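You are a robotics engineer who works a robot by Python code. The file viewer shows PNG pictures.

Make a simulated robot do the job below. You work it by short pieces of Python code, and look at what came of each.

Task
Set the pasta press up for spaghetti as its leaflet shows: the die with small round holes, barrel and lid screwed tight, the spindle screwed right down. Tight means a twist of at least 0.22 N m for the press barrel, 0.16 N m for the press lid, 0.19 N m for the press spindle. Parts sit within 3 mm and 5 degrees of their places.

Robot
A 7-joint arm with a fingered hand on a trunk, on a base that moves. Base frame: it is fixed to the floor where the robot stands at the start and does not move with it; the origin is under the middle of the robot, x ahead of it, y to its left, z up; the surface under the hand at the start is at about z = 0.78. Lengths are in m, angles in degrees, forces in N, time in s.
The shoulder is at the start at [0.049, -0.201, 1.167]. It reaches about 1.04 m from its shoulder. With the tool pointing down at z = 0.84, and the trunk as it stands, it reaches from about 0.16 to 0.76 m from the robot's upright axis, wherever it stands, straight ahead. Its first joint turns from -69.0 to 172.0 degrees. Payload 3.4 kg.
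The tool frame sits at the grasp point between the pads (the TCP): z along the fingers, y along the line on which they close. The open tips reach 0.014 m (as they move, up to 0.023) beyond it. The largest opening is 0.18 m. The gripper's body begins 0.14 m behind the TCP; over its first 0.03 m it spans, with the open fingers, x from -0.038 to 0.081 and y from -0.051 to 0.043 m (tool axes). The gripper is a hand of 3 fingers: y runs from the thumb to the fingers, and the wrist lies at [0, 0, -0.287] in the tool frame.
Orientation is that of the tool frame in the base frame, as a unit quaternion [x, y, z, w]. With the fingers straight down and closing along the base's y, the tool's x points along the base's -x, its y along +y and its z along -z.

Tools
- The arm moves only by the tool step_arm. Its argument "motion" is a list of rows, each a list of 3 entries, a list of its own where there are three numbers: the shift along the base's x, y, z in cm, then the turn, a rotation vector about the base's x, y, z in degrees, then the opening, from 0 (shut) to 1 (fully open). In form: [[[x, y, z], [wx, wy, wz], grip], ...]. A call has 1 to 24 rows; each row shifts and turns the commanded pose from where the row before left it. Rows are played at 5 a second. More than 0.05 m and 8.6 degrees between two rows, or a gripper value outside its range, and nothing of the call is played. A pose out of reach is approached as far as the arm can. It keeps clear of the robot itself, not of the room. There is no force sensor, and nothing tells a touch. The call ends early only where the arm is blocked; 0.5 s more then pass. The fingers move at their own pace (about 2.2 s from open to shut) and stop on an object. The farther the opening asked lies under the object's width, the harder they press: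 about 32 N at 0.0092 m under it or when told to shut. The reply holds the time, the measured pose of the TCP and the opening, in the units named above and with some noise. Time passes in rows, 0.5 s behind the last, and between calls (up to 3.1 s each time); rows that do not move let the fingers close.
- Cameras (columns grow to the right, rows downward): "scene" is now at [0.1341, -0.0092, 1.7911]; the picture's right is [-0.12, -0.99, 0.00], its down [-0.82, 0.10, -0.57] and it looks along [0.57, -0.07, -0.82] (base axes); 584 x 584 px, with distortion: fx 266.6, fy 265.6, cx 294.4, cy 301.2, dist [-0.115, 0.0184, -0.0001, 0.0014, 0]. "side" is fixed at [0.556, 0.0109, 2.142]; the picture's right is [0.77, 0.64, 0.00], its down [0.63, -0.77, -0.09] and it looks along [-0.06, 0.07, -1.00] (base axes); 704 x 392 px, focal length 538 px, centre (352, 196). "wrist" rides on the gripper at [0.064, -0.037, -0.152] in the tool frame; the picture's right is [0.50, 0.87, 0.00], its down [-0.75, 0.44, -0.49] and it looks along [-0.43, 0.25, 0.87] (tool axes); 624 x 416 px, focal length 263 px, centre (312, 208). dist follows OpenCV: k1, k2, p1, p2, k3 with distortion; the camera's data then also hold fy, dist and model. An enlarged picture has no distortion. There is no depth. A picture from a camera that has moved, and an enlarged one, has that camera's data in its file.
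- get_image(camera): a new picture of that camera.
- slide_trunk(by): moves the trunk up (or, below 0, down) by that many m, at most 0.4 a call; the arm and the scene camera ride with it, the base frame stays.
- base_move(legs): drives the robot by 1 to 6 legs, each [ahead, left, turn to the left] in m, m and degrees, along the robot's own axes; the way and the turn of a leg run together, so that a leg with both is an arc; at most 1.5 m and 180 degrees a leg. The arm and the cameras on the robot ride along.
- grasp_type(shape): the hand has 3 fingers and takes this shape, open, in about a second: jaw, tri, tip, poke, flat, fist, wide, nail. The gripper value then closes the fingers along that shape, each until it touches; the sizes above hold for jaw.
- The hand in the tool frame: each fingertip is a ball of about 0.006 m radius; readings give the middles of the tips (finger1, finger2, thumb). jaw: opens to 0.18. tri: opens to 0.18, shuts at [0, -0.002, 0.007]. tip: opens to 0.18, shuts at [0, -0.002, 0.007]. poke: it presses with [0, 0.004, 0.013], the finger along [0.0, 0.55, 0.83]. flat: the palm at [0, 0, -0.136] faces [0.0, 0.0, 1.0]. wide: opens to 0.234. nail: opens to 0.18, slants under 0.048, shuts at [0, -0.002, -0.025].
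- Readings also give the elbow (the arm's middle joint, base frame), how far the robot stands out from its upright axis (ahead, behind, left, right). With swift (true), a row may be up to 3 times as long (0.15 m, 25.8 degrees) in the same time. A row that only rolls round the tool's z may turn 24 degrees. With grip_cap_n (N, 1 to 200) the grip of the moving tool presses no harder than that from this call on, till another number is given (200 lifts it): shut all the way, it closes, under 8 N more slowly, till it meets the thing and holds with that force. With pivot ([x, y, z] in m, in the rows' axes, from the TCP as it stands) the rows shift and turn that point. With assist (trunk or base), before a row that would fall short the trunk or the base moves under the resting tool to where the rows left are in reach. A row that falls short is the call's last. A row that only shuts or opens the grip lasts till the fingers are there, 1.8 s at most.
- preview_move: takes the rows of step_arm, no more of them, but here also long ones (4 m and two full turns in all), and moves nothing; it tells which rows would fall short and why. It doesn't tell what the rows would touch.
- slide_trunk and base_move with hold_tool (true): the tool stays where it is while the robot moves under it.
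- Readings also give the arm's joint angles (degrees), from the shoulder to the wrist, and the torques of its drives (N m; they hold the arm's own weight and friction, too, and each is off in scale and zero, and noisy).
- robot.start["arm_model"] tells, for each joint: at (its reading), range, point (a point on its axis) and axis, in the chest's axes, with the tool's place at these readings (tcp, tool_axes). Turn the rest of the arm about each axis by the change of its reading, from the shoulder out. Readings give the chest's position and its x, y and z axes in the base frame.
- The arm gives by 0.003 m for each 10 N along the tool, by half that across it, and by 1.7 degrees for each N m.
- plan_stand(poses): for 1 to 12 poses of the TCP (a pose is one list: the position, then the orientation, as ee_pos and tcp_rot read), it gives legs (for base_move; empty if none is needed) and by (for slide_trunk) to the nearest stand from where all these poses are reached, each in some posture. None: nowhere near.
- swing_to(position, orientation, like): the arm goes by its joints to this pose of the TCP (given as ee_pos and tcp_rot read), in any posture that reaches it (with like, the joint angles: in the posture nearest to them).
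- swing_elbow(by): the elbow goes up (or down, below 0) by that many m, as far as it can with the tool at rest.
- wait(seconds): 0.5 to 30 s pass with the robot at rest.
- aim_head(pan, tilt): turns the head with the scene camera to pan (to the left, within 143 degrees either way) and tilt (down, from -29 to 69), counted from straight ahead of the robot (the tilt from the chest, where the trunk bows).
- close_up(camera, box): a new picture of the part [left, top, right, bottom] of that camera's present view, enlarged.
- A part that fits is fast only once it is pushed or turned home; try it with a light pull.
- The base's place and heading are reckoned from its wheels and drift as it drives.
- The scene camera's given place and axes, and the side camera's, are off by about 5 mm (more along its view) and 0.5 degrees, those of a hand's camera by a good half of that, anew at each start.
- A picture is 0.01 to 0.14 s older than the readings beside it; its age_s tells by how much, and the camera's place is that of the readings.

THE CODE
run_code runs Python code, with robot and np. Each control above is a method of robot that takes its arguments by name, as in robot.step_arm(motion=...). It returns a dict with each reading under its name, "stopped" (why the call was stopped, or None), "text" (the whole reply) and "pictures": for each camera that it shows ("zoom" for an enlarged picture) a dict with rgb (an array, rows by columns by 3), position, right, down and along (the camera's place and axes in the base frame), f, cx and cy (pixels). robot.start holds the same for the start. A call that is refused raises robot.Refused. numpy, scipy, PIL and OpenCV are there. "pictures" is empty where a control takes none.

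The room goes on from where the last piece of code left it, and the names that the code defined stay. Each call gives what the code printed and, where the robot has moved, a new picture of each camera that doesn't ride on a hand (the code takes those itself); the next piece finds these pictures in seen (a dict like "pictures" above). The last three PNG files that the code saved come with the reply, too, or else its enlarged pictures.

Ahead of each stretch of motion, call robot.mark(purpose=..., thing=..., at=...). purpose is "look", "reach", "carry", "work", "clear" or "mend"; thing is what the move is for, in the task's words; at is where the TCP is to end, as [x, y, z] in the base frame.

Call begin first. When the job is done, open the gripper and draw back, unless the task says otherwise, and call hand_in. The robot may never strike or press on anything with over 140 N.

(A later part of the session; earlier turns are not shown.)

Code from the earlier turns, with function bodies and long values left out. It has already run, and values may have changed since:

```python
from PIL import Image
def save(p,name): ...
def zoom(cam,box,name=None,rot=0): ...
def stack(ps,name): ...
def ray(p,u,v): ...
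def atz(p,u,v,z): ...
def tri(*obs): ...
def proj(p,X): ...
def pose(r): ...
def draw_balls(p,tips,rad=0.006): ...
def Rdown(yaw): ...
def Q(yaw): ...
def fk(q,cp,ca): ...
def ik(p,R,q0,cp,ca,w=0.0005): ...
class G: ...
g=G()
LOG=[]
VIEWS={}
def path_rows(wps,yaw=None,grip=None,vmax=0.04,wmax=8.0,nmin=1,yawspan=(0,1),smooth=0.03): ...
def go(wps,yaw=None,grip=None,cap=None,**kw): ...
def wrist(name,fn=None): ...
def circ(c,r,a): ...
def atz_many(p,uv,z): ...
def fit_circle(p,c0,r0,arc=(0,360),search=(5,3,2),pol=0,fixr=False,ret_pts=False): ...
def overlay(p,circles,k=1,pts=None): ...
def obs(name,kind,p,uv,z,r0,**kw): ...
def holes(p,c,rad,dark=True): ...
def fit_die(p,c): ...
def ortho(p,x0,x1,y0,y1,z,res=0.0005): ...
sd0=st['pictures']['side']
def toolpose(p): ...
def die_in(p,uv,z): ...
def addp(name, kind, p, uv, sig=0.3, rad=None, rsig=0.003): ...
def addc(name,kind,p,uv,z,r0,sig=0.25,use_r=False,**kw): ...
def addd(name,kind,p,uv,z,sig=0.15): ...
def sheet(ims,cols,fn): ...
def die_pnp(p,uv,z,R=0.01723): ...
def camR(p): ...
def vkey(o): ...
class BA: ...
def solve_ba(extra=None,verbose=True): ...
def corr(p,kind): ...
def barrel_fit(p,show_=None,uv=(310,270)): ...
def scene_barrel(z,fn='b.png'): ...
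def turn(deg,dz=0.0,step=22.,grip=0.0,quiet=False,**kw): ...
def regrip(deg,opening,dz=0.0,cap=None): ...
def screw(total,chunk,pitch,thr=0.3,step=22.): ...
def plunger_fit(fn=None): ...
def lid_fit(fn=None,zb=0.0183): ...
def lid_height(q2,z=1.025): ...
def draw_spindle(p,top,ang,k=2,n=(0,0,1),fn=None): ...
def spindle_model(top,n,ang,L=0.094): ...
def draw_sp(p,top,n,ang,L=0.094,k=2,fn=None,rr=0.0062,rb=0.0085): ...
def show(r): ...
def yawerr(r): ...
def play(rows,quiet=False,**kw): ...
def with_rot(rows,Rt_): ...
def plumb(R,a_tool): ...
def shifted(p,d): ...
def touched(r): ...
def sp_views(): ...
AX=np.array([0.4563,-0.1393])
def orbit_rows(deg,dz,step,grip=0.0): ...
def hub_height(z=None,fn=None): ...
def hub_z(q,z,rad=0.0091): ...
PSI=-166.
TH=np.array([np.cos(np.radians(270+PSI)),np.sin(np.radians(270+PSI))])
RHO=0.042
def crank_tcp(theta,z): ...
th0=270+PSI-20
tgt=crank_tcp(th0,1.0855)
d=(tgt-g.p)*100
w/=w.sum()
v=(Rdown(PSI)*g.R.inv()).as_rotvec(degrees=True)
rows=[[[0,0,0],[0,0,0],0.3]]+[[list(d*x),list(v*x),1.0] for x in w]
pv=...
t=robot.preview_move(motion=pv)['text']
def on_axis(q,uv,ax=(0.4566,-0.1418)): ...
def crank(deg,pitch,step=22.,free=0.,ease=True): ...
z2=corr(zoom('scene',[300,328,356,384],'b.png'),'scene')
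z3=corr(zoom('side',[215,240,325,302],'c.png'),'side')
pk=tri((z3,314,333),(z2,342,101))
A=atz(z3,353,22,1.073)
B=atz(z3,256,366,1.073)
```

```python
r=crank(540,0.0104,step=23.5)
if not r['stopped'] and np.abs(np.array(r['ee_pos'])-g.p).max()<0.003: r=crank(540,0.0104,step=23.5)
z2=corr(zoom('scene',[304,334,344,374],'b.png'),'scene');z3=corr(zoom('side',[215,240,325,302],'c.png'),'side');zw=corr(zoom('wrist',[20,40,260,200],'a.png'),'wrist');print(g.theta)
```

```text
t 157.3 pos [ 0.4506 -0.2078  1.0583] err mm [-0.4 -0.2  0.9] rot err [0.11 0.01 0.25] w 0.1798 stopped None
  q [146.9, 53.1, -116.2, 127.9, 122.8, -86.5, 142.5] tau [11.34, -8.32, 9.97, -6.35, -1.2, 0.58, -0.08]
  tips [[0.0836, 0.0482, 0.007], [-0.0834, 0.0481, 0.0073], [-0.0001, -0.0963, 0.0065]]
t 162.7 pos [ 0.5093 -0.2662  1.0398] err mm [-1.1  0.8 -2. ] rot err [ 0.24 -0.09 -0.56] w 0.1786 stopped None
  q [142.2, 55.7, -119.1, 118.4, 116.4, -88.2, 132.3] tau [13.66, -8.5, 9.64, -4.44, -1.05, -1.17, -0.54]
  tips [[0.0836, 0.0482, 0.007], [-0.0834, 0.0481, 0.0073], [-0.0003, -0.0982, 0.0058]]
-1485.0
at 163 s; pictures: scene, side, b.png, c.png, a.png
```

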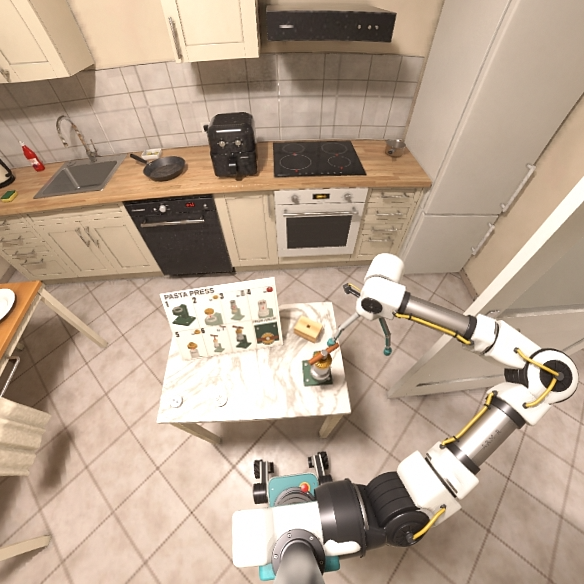

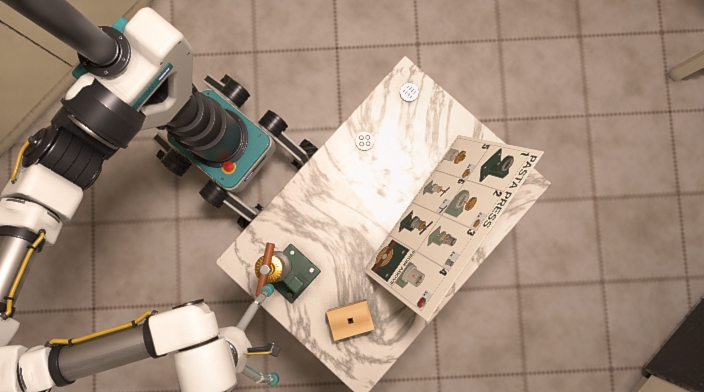

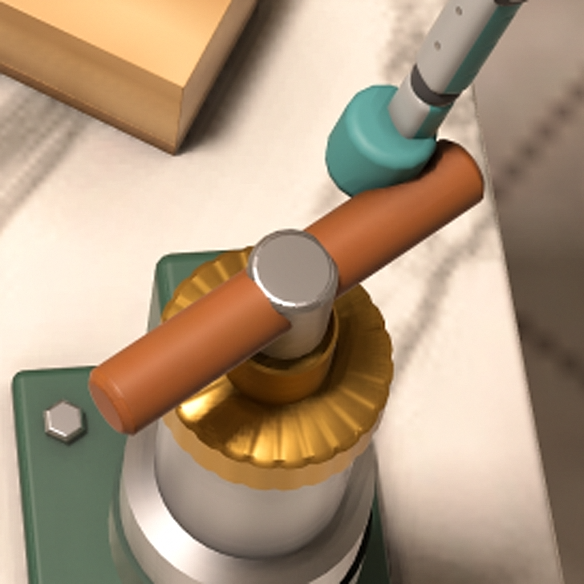

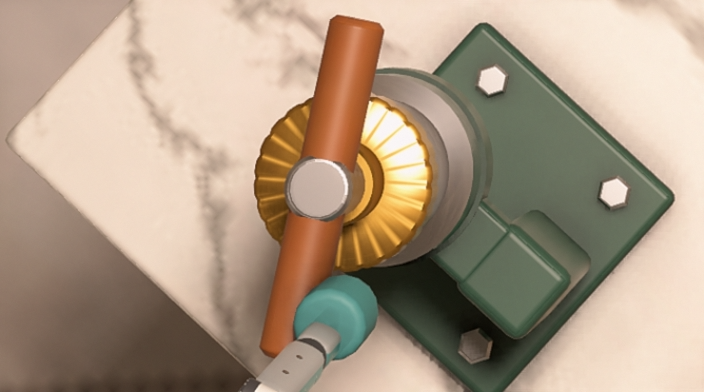

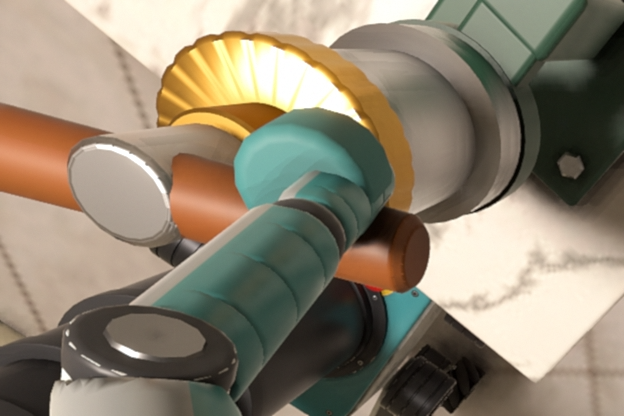

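```python
print('hub',on_axis(z2,(291,266)))
def bar_angle(z3,a,b,z=1.04):
    A=atz(z3,*a,z);B=atz(z3,*b,z);return np.degrees(np.arctan2(*(B-A)[1::-1]))
print(bar_angle(z3,(357,20),(283,354)))
def jac_pt(r,X):
    q=np.array(r['joint angles']);cp=np.array(r['chest position']);ca=r['chest axes'];p0,R0_,_=fk(q,cp,ca);loc=R0_.T@(X-p0);J=[]
    for i in range(7):
        q2=q.copy();q2[i]+=0.01;p1,R1,_=fk(q2,cp,ca);J.append((p1+R1@loc-X)/np.radians(0.01))
    return np.array(J)
ref=[l[0] for l in LOG if abs(l[0]['t']-152.0)<0.2][0]
def twist(r,base=np.array([13.4,-9.3,10.3,-4.9,-1.12,0.15,-0.13])):
    P,R=pose(r);X=P+R.apply([0,-0.095,0.0]);J=jac_pt(r,X);dt=np.array(r['joint torques'])-base
    sg=np.array([1,1,1,1,0.2,0.25,0.06]);F=np.linalg.lstsq(J/sg[:,None],dt/sg,rcond=None)[0]
    rr=X[:2]-np.array([0.456,-0.141]);M=rr[0]*F[1]-rr[1]*F[0];print('F on handle',F.round(1),'lever',rr.round(3),'twist',round(-M,3));return -M
twist(ref);twist(g.last)
draw_sp(z2,on_axis(z2,(291,266)),[0,0,1],-63,0.0888,fn='a.png')
zoom('scene',[316,352,332,368],'b.png')
```

```text
hub [ 0.4567 -0.1415  1.0499]
-62.54995510594299
F on handle [-0.5 -0.6  0.2] lever [ 0.032 -0.035] twist 0.035
F on handle [-3.7 -5.   2.6] lever [ 0.031 -0.033] twist 0.278
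at 163 s; pictures: a.png, b.png
```

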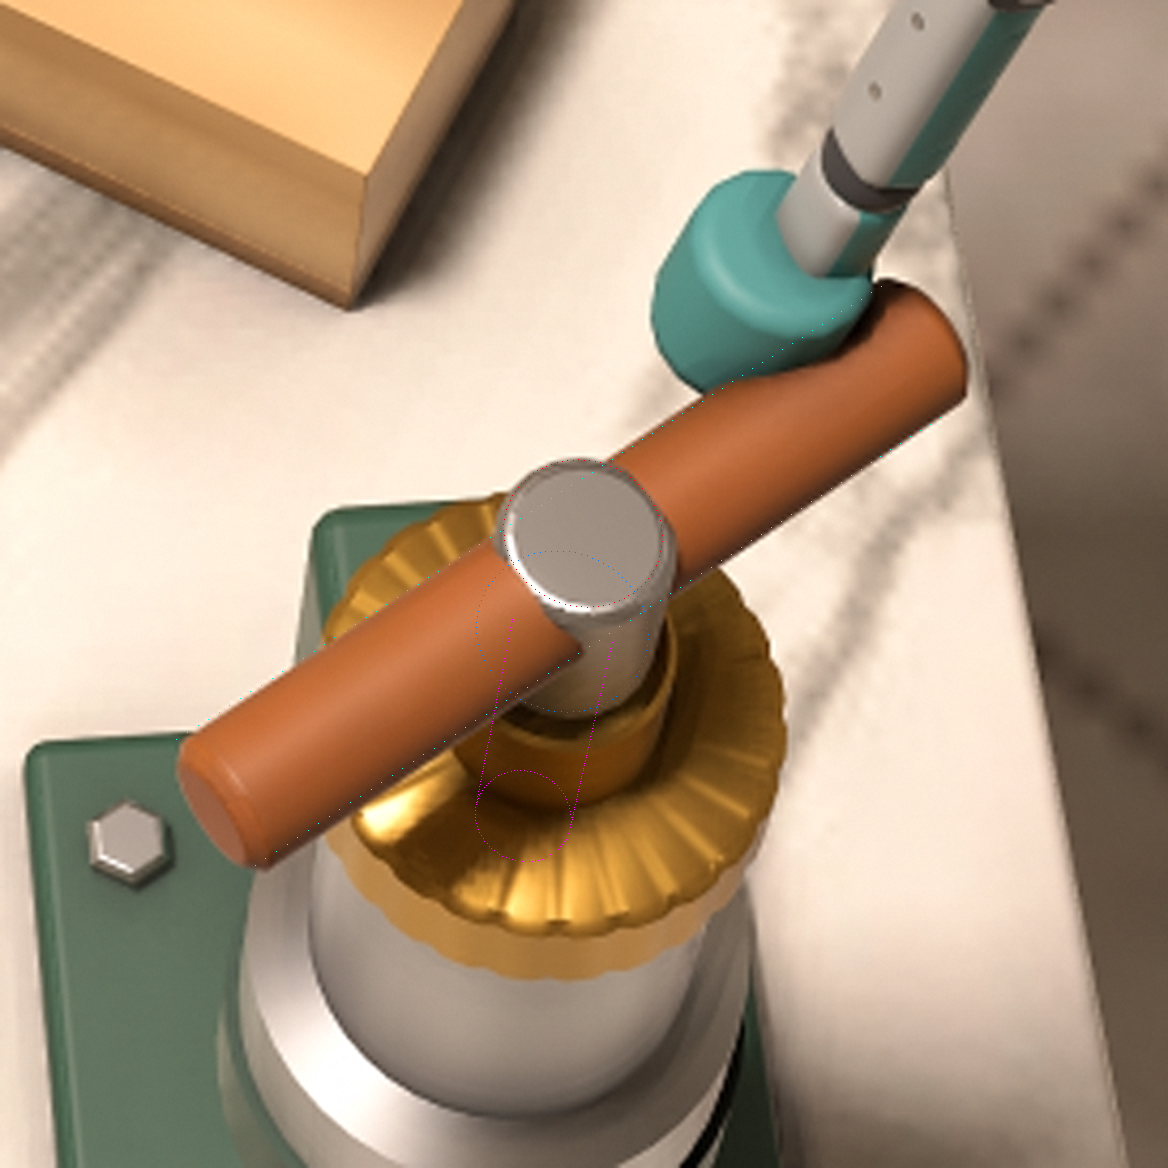

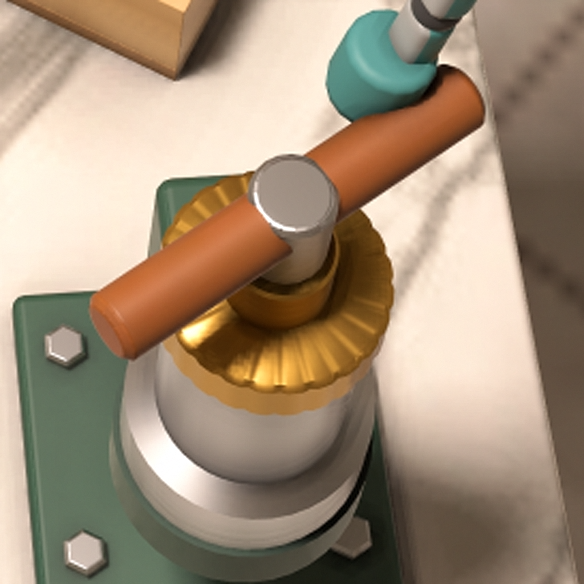

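```python
for i in range(4):
    r=crank(9,0.0,step=5,ease=False);M=twist(r)
    if M>0.45 or r['stopped']: break
z2=corr(zoom('scene',[304,334,344,374],'b.png'),'scene');z3=corr(zoom('side',[215,240,325,302],'c.png'),'side');print(g.theta)
```

```text
t 163.5 pos [ 0.5071 -0.2711  1.041 ] err mm [ 1.7  0.2 -0.8] rot err [ 0.38 -0.3  -0.67] w 0.18 stopped None
  q [142.6, 56.7, -119.2, 119.0, 116.3, -88.6, 132.4] tau [12.81, -8.76, 8.87, -3.28, -0.84, -1.84, -0.7]
  tips [[0.0836, 0.0482, 0.007], [-0.0834, 0.0481, 0.0073], [0.0007, -0.0963, 0.0068]]
F on handle [-6.1 -8.   2.2] lever [ 0.029 -0.038] twist 0.462
-1494.0
at 163 s; pictures: scene, side, b.png, c.png
```

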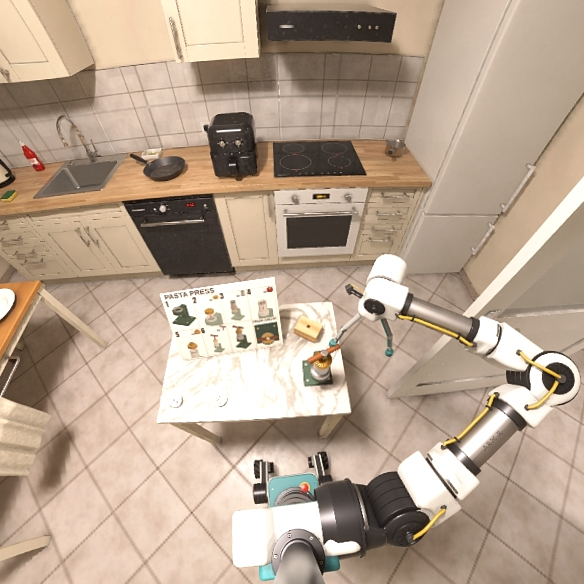

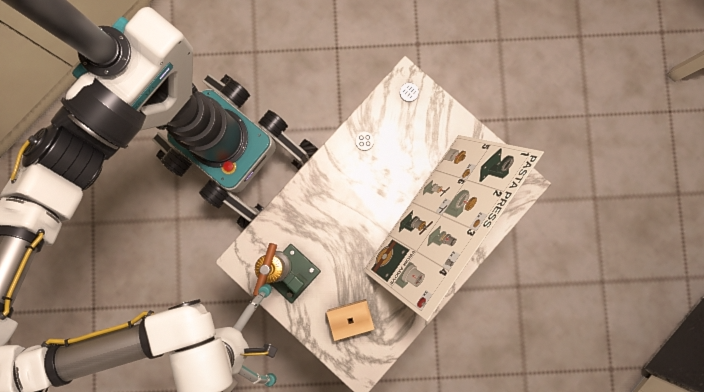

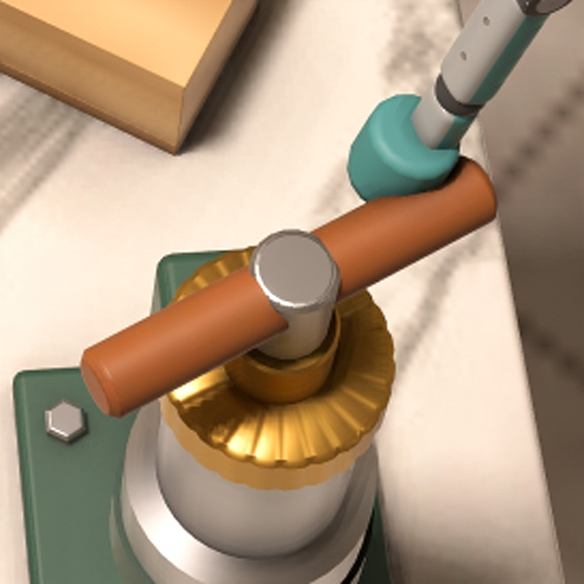

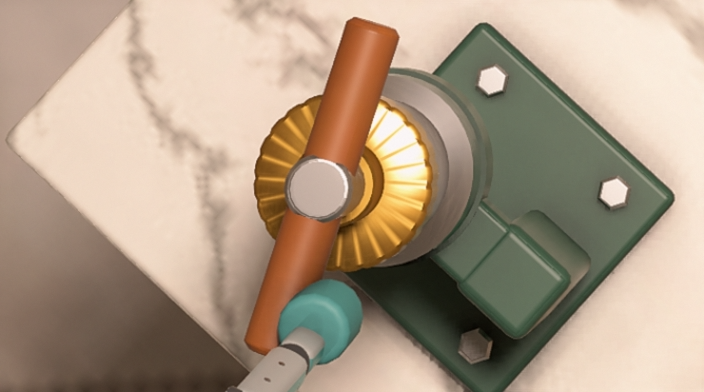

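```python
end=np.array([0.525,-0.29,1.135])
rows=path_rows([g.p+[0.018,0.006,0.004],end],vmax=0.02,smooth=0.008)
rows=[[[0.6,0.2,0.0],[0,0,0],1.0]]+[r_ for r_ in path_rows([g.p+[0.014,0.005,0.006],end-[0.006,0.002,0]],vmax=0.022,smooth=0.008)]
t=robot.preview_move(motion=rows)['text'];print(t)
if 'every row is in reach' in t:
    robot.mark(purpose='clear',thing='press spindle',at=list(end))
    r=play(rows)
z2=corr(zoom('scene',[296,328,348,392],'b.png'),'scene');z3=corr(zoom('side',[215,240,325,302],'c.png'),'side')
now=robot.get_image(camera='side')['pictures']['side']
Image.fromarray(np.vstack([sd0['rgb'][40:392,200:570],now['rgb'][40:392,200:570]])).resize((740,1408),Image.BICUBIC).save('a.png')
```

```text
every row is in reach
fingertips at the last pose, as now bent (base frame): [[0.617, -0.317, 1.127], [0.455, -0.358, 1.127], [0.501, -0.197, 1.127]]
t 165.3 pos [ 0.5248 -0.2909  1.1346] err mm [-0.2 -0.9 -0.4] rot err [0.11 0.01 0.01] w 0.179 stopped None
  q [146.5, 52.6, -114.9, 106.1, 122.5, -98.6, 125.2] tau [14.35, -10.72, 10.57, -5.06, -1.04, 0.23, -0.15]
  tips [[0.0836, 0.0482, 0.007], [-0.0834, 0.0481, 0.0073], [0.0003, -0.0961, 0.0073]]
at 165 s; pictures: scene, side, b.png, c.png, a.png
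```

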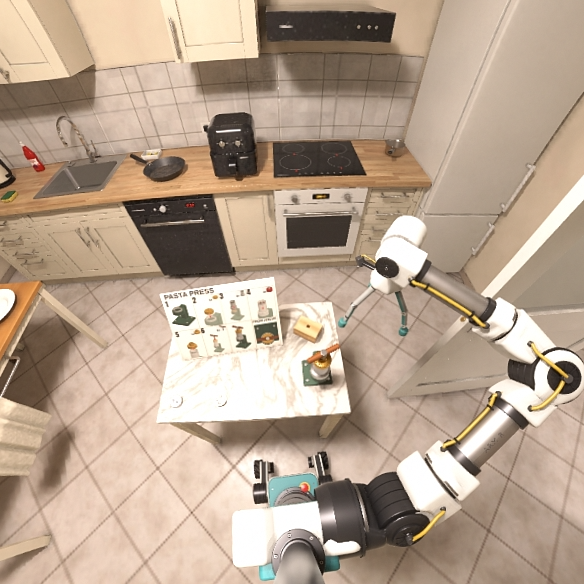

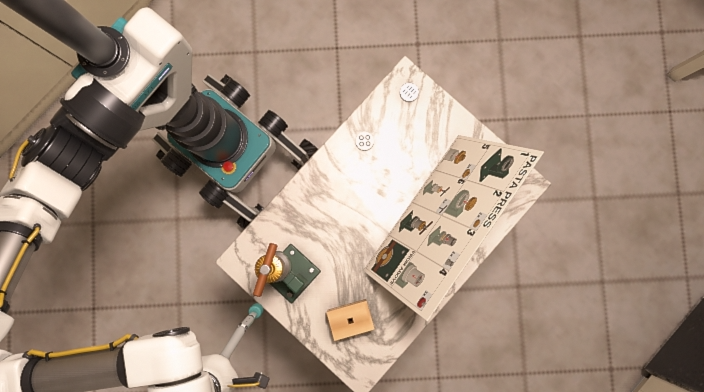

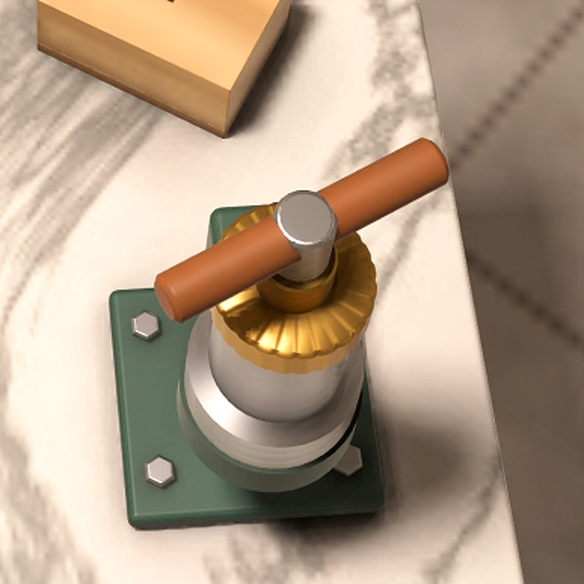

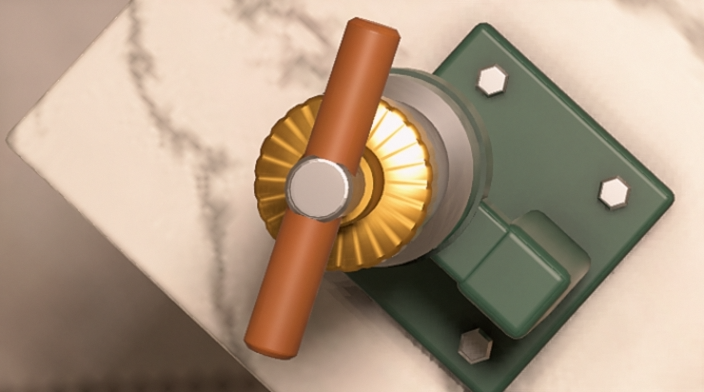

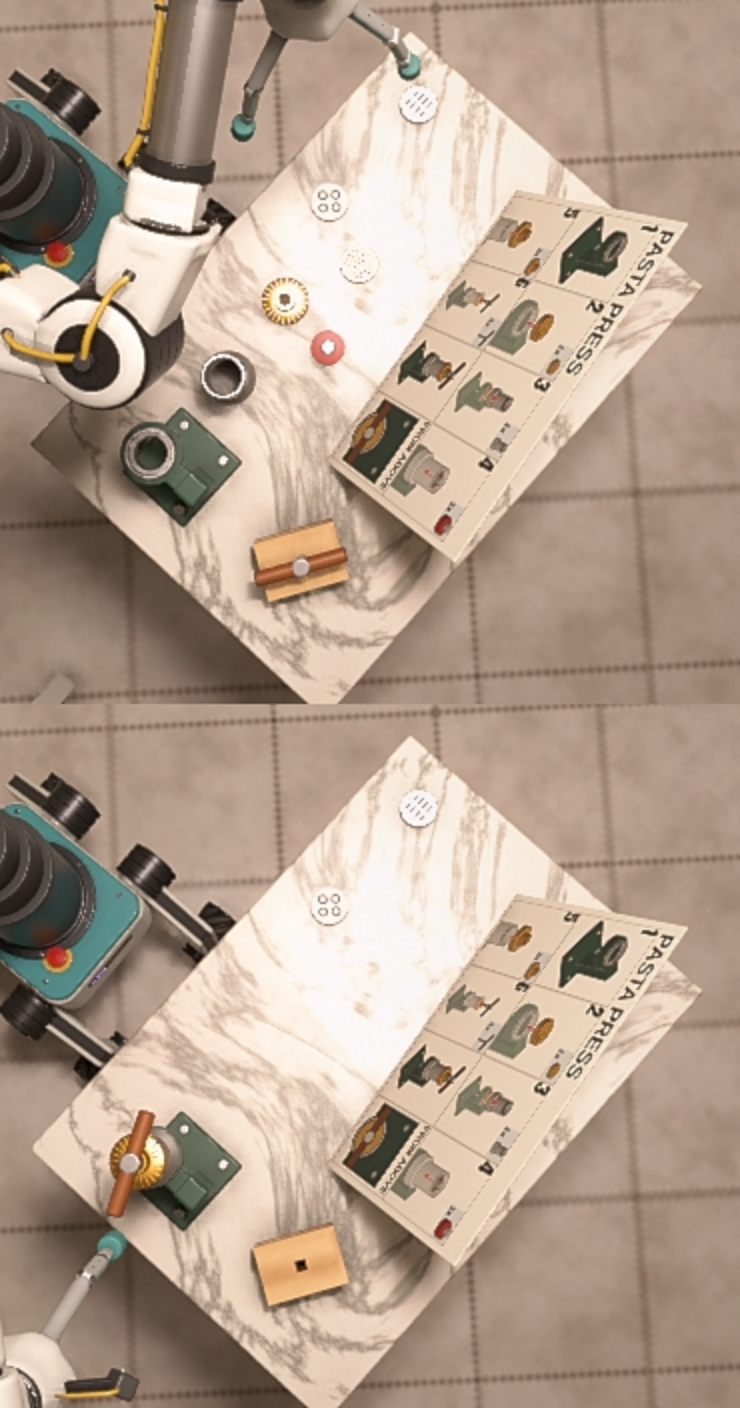

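Request:
hand_in()

```text
Handed in.
```

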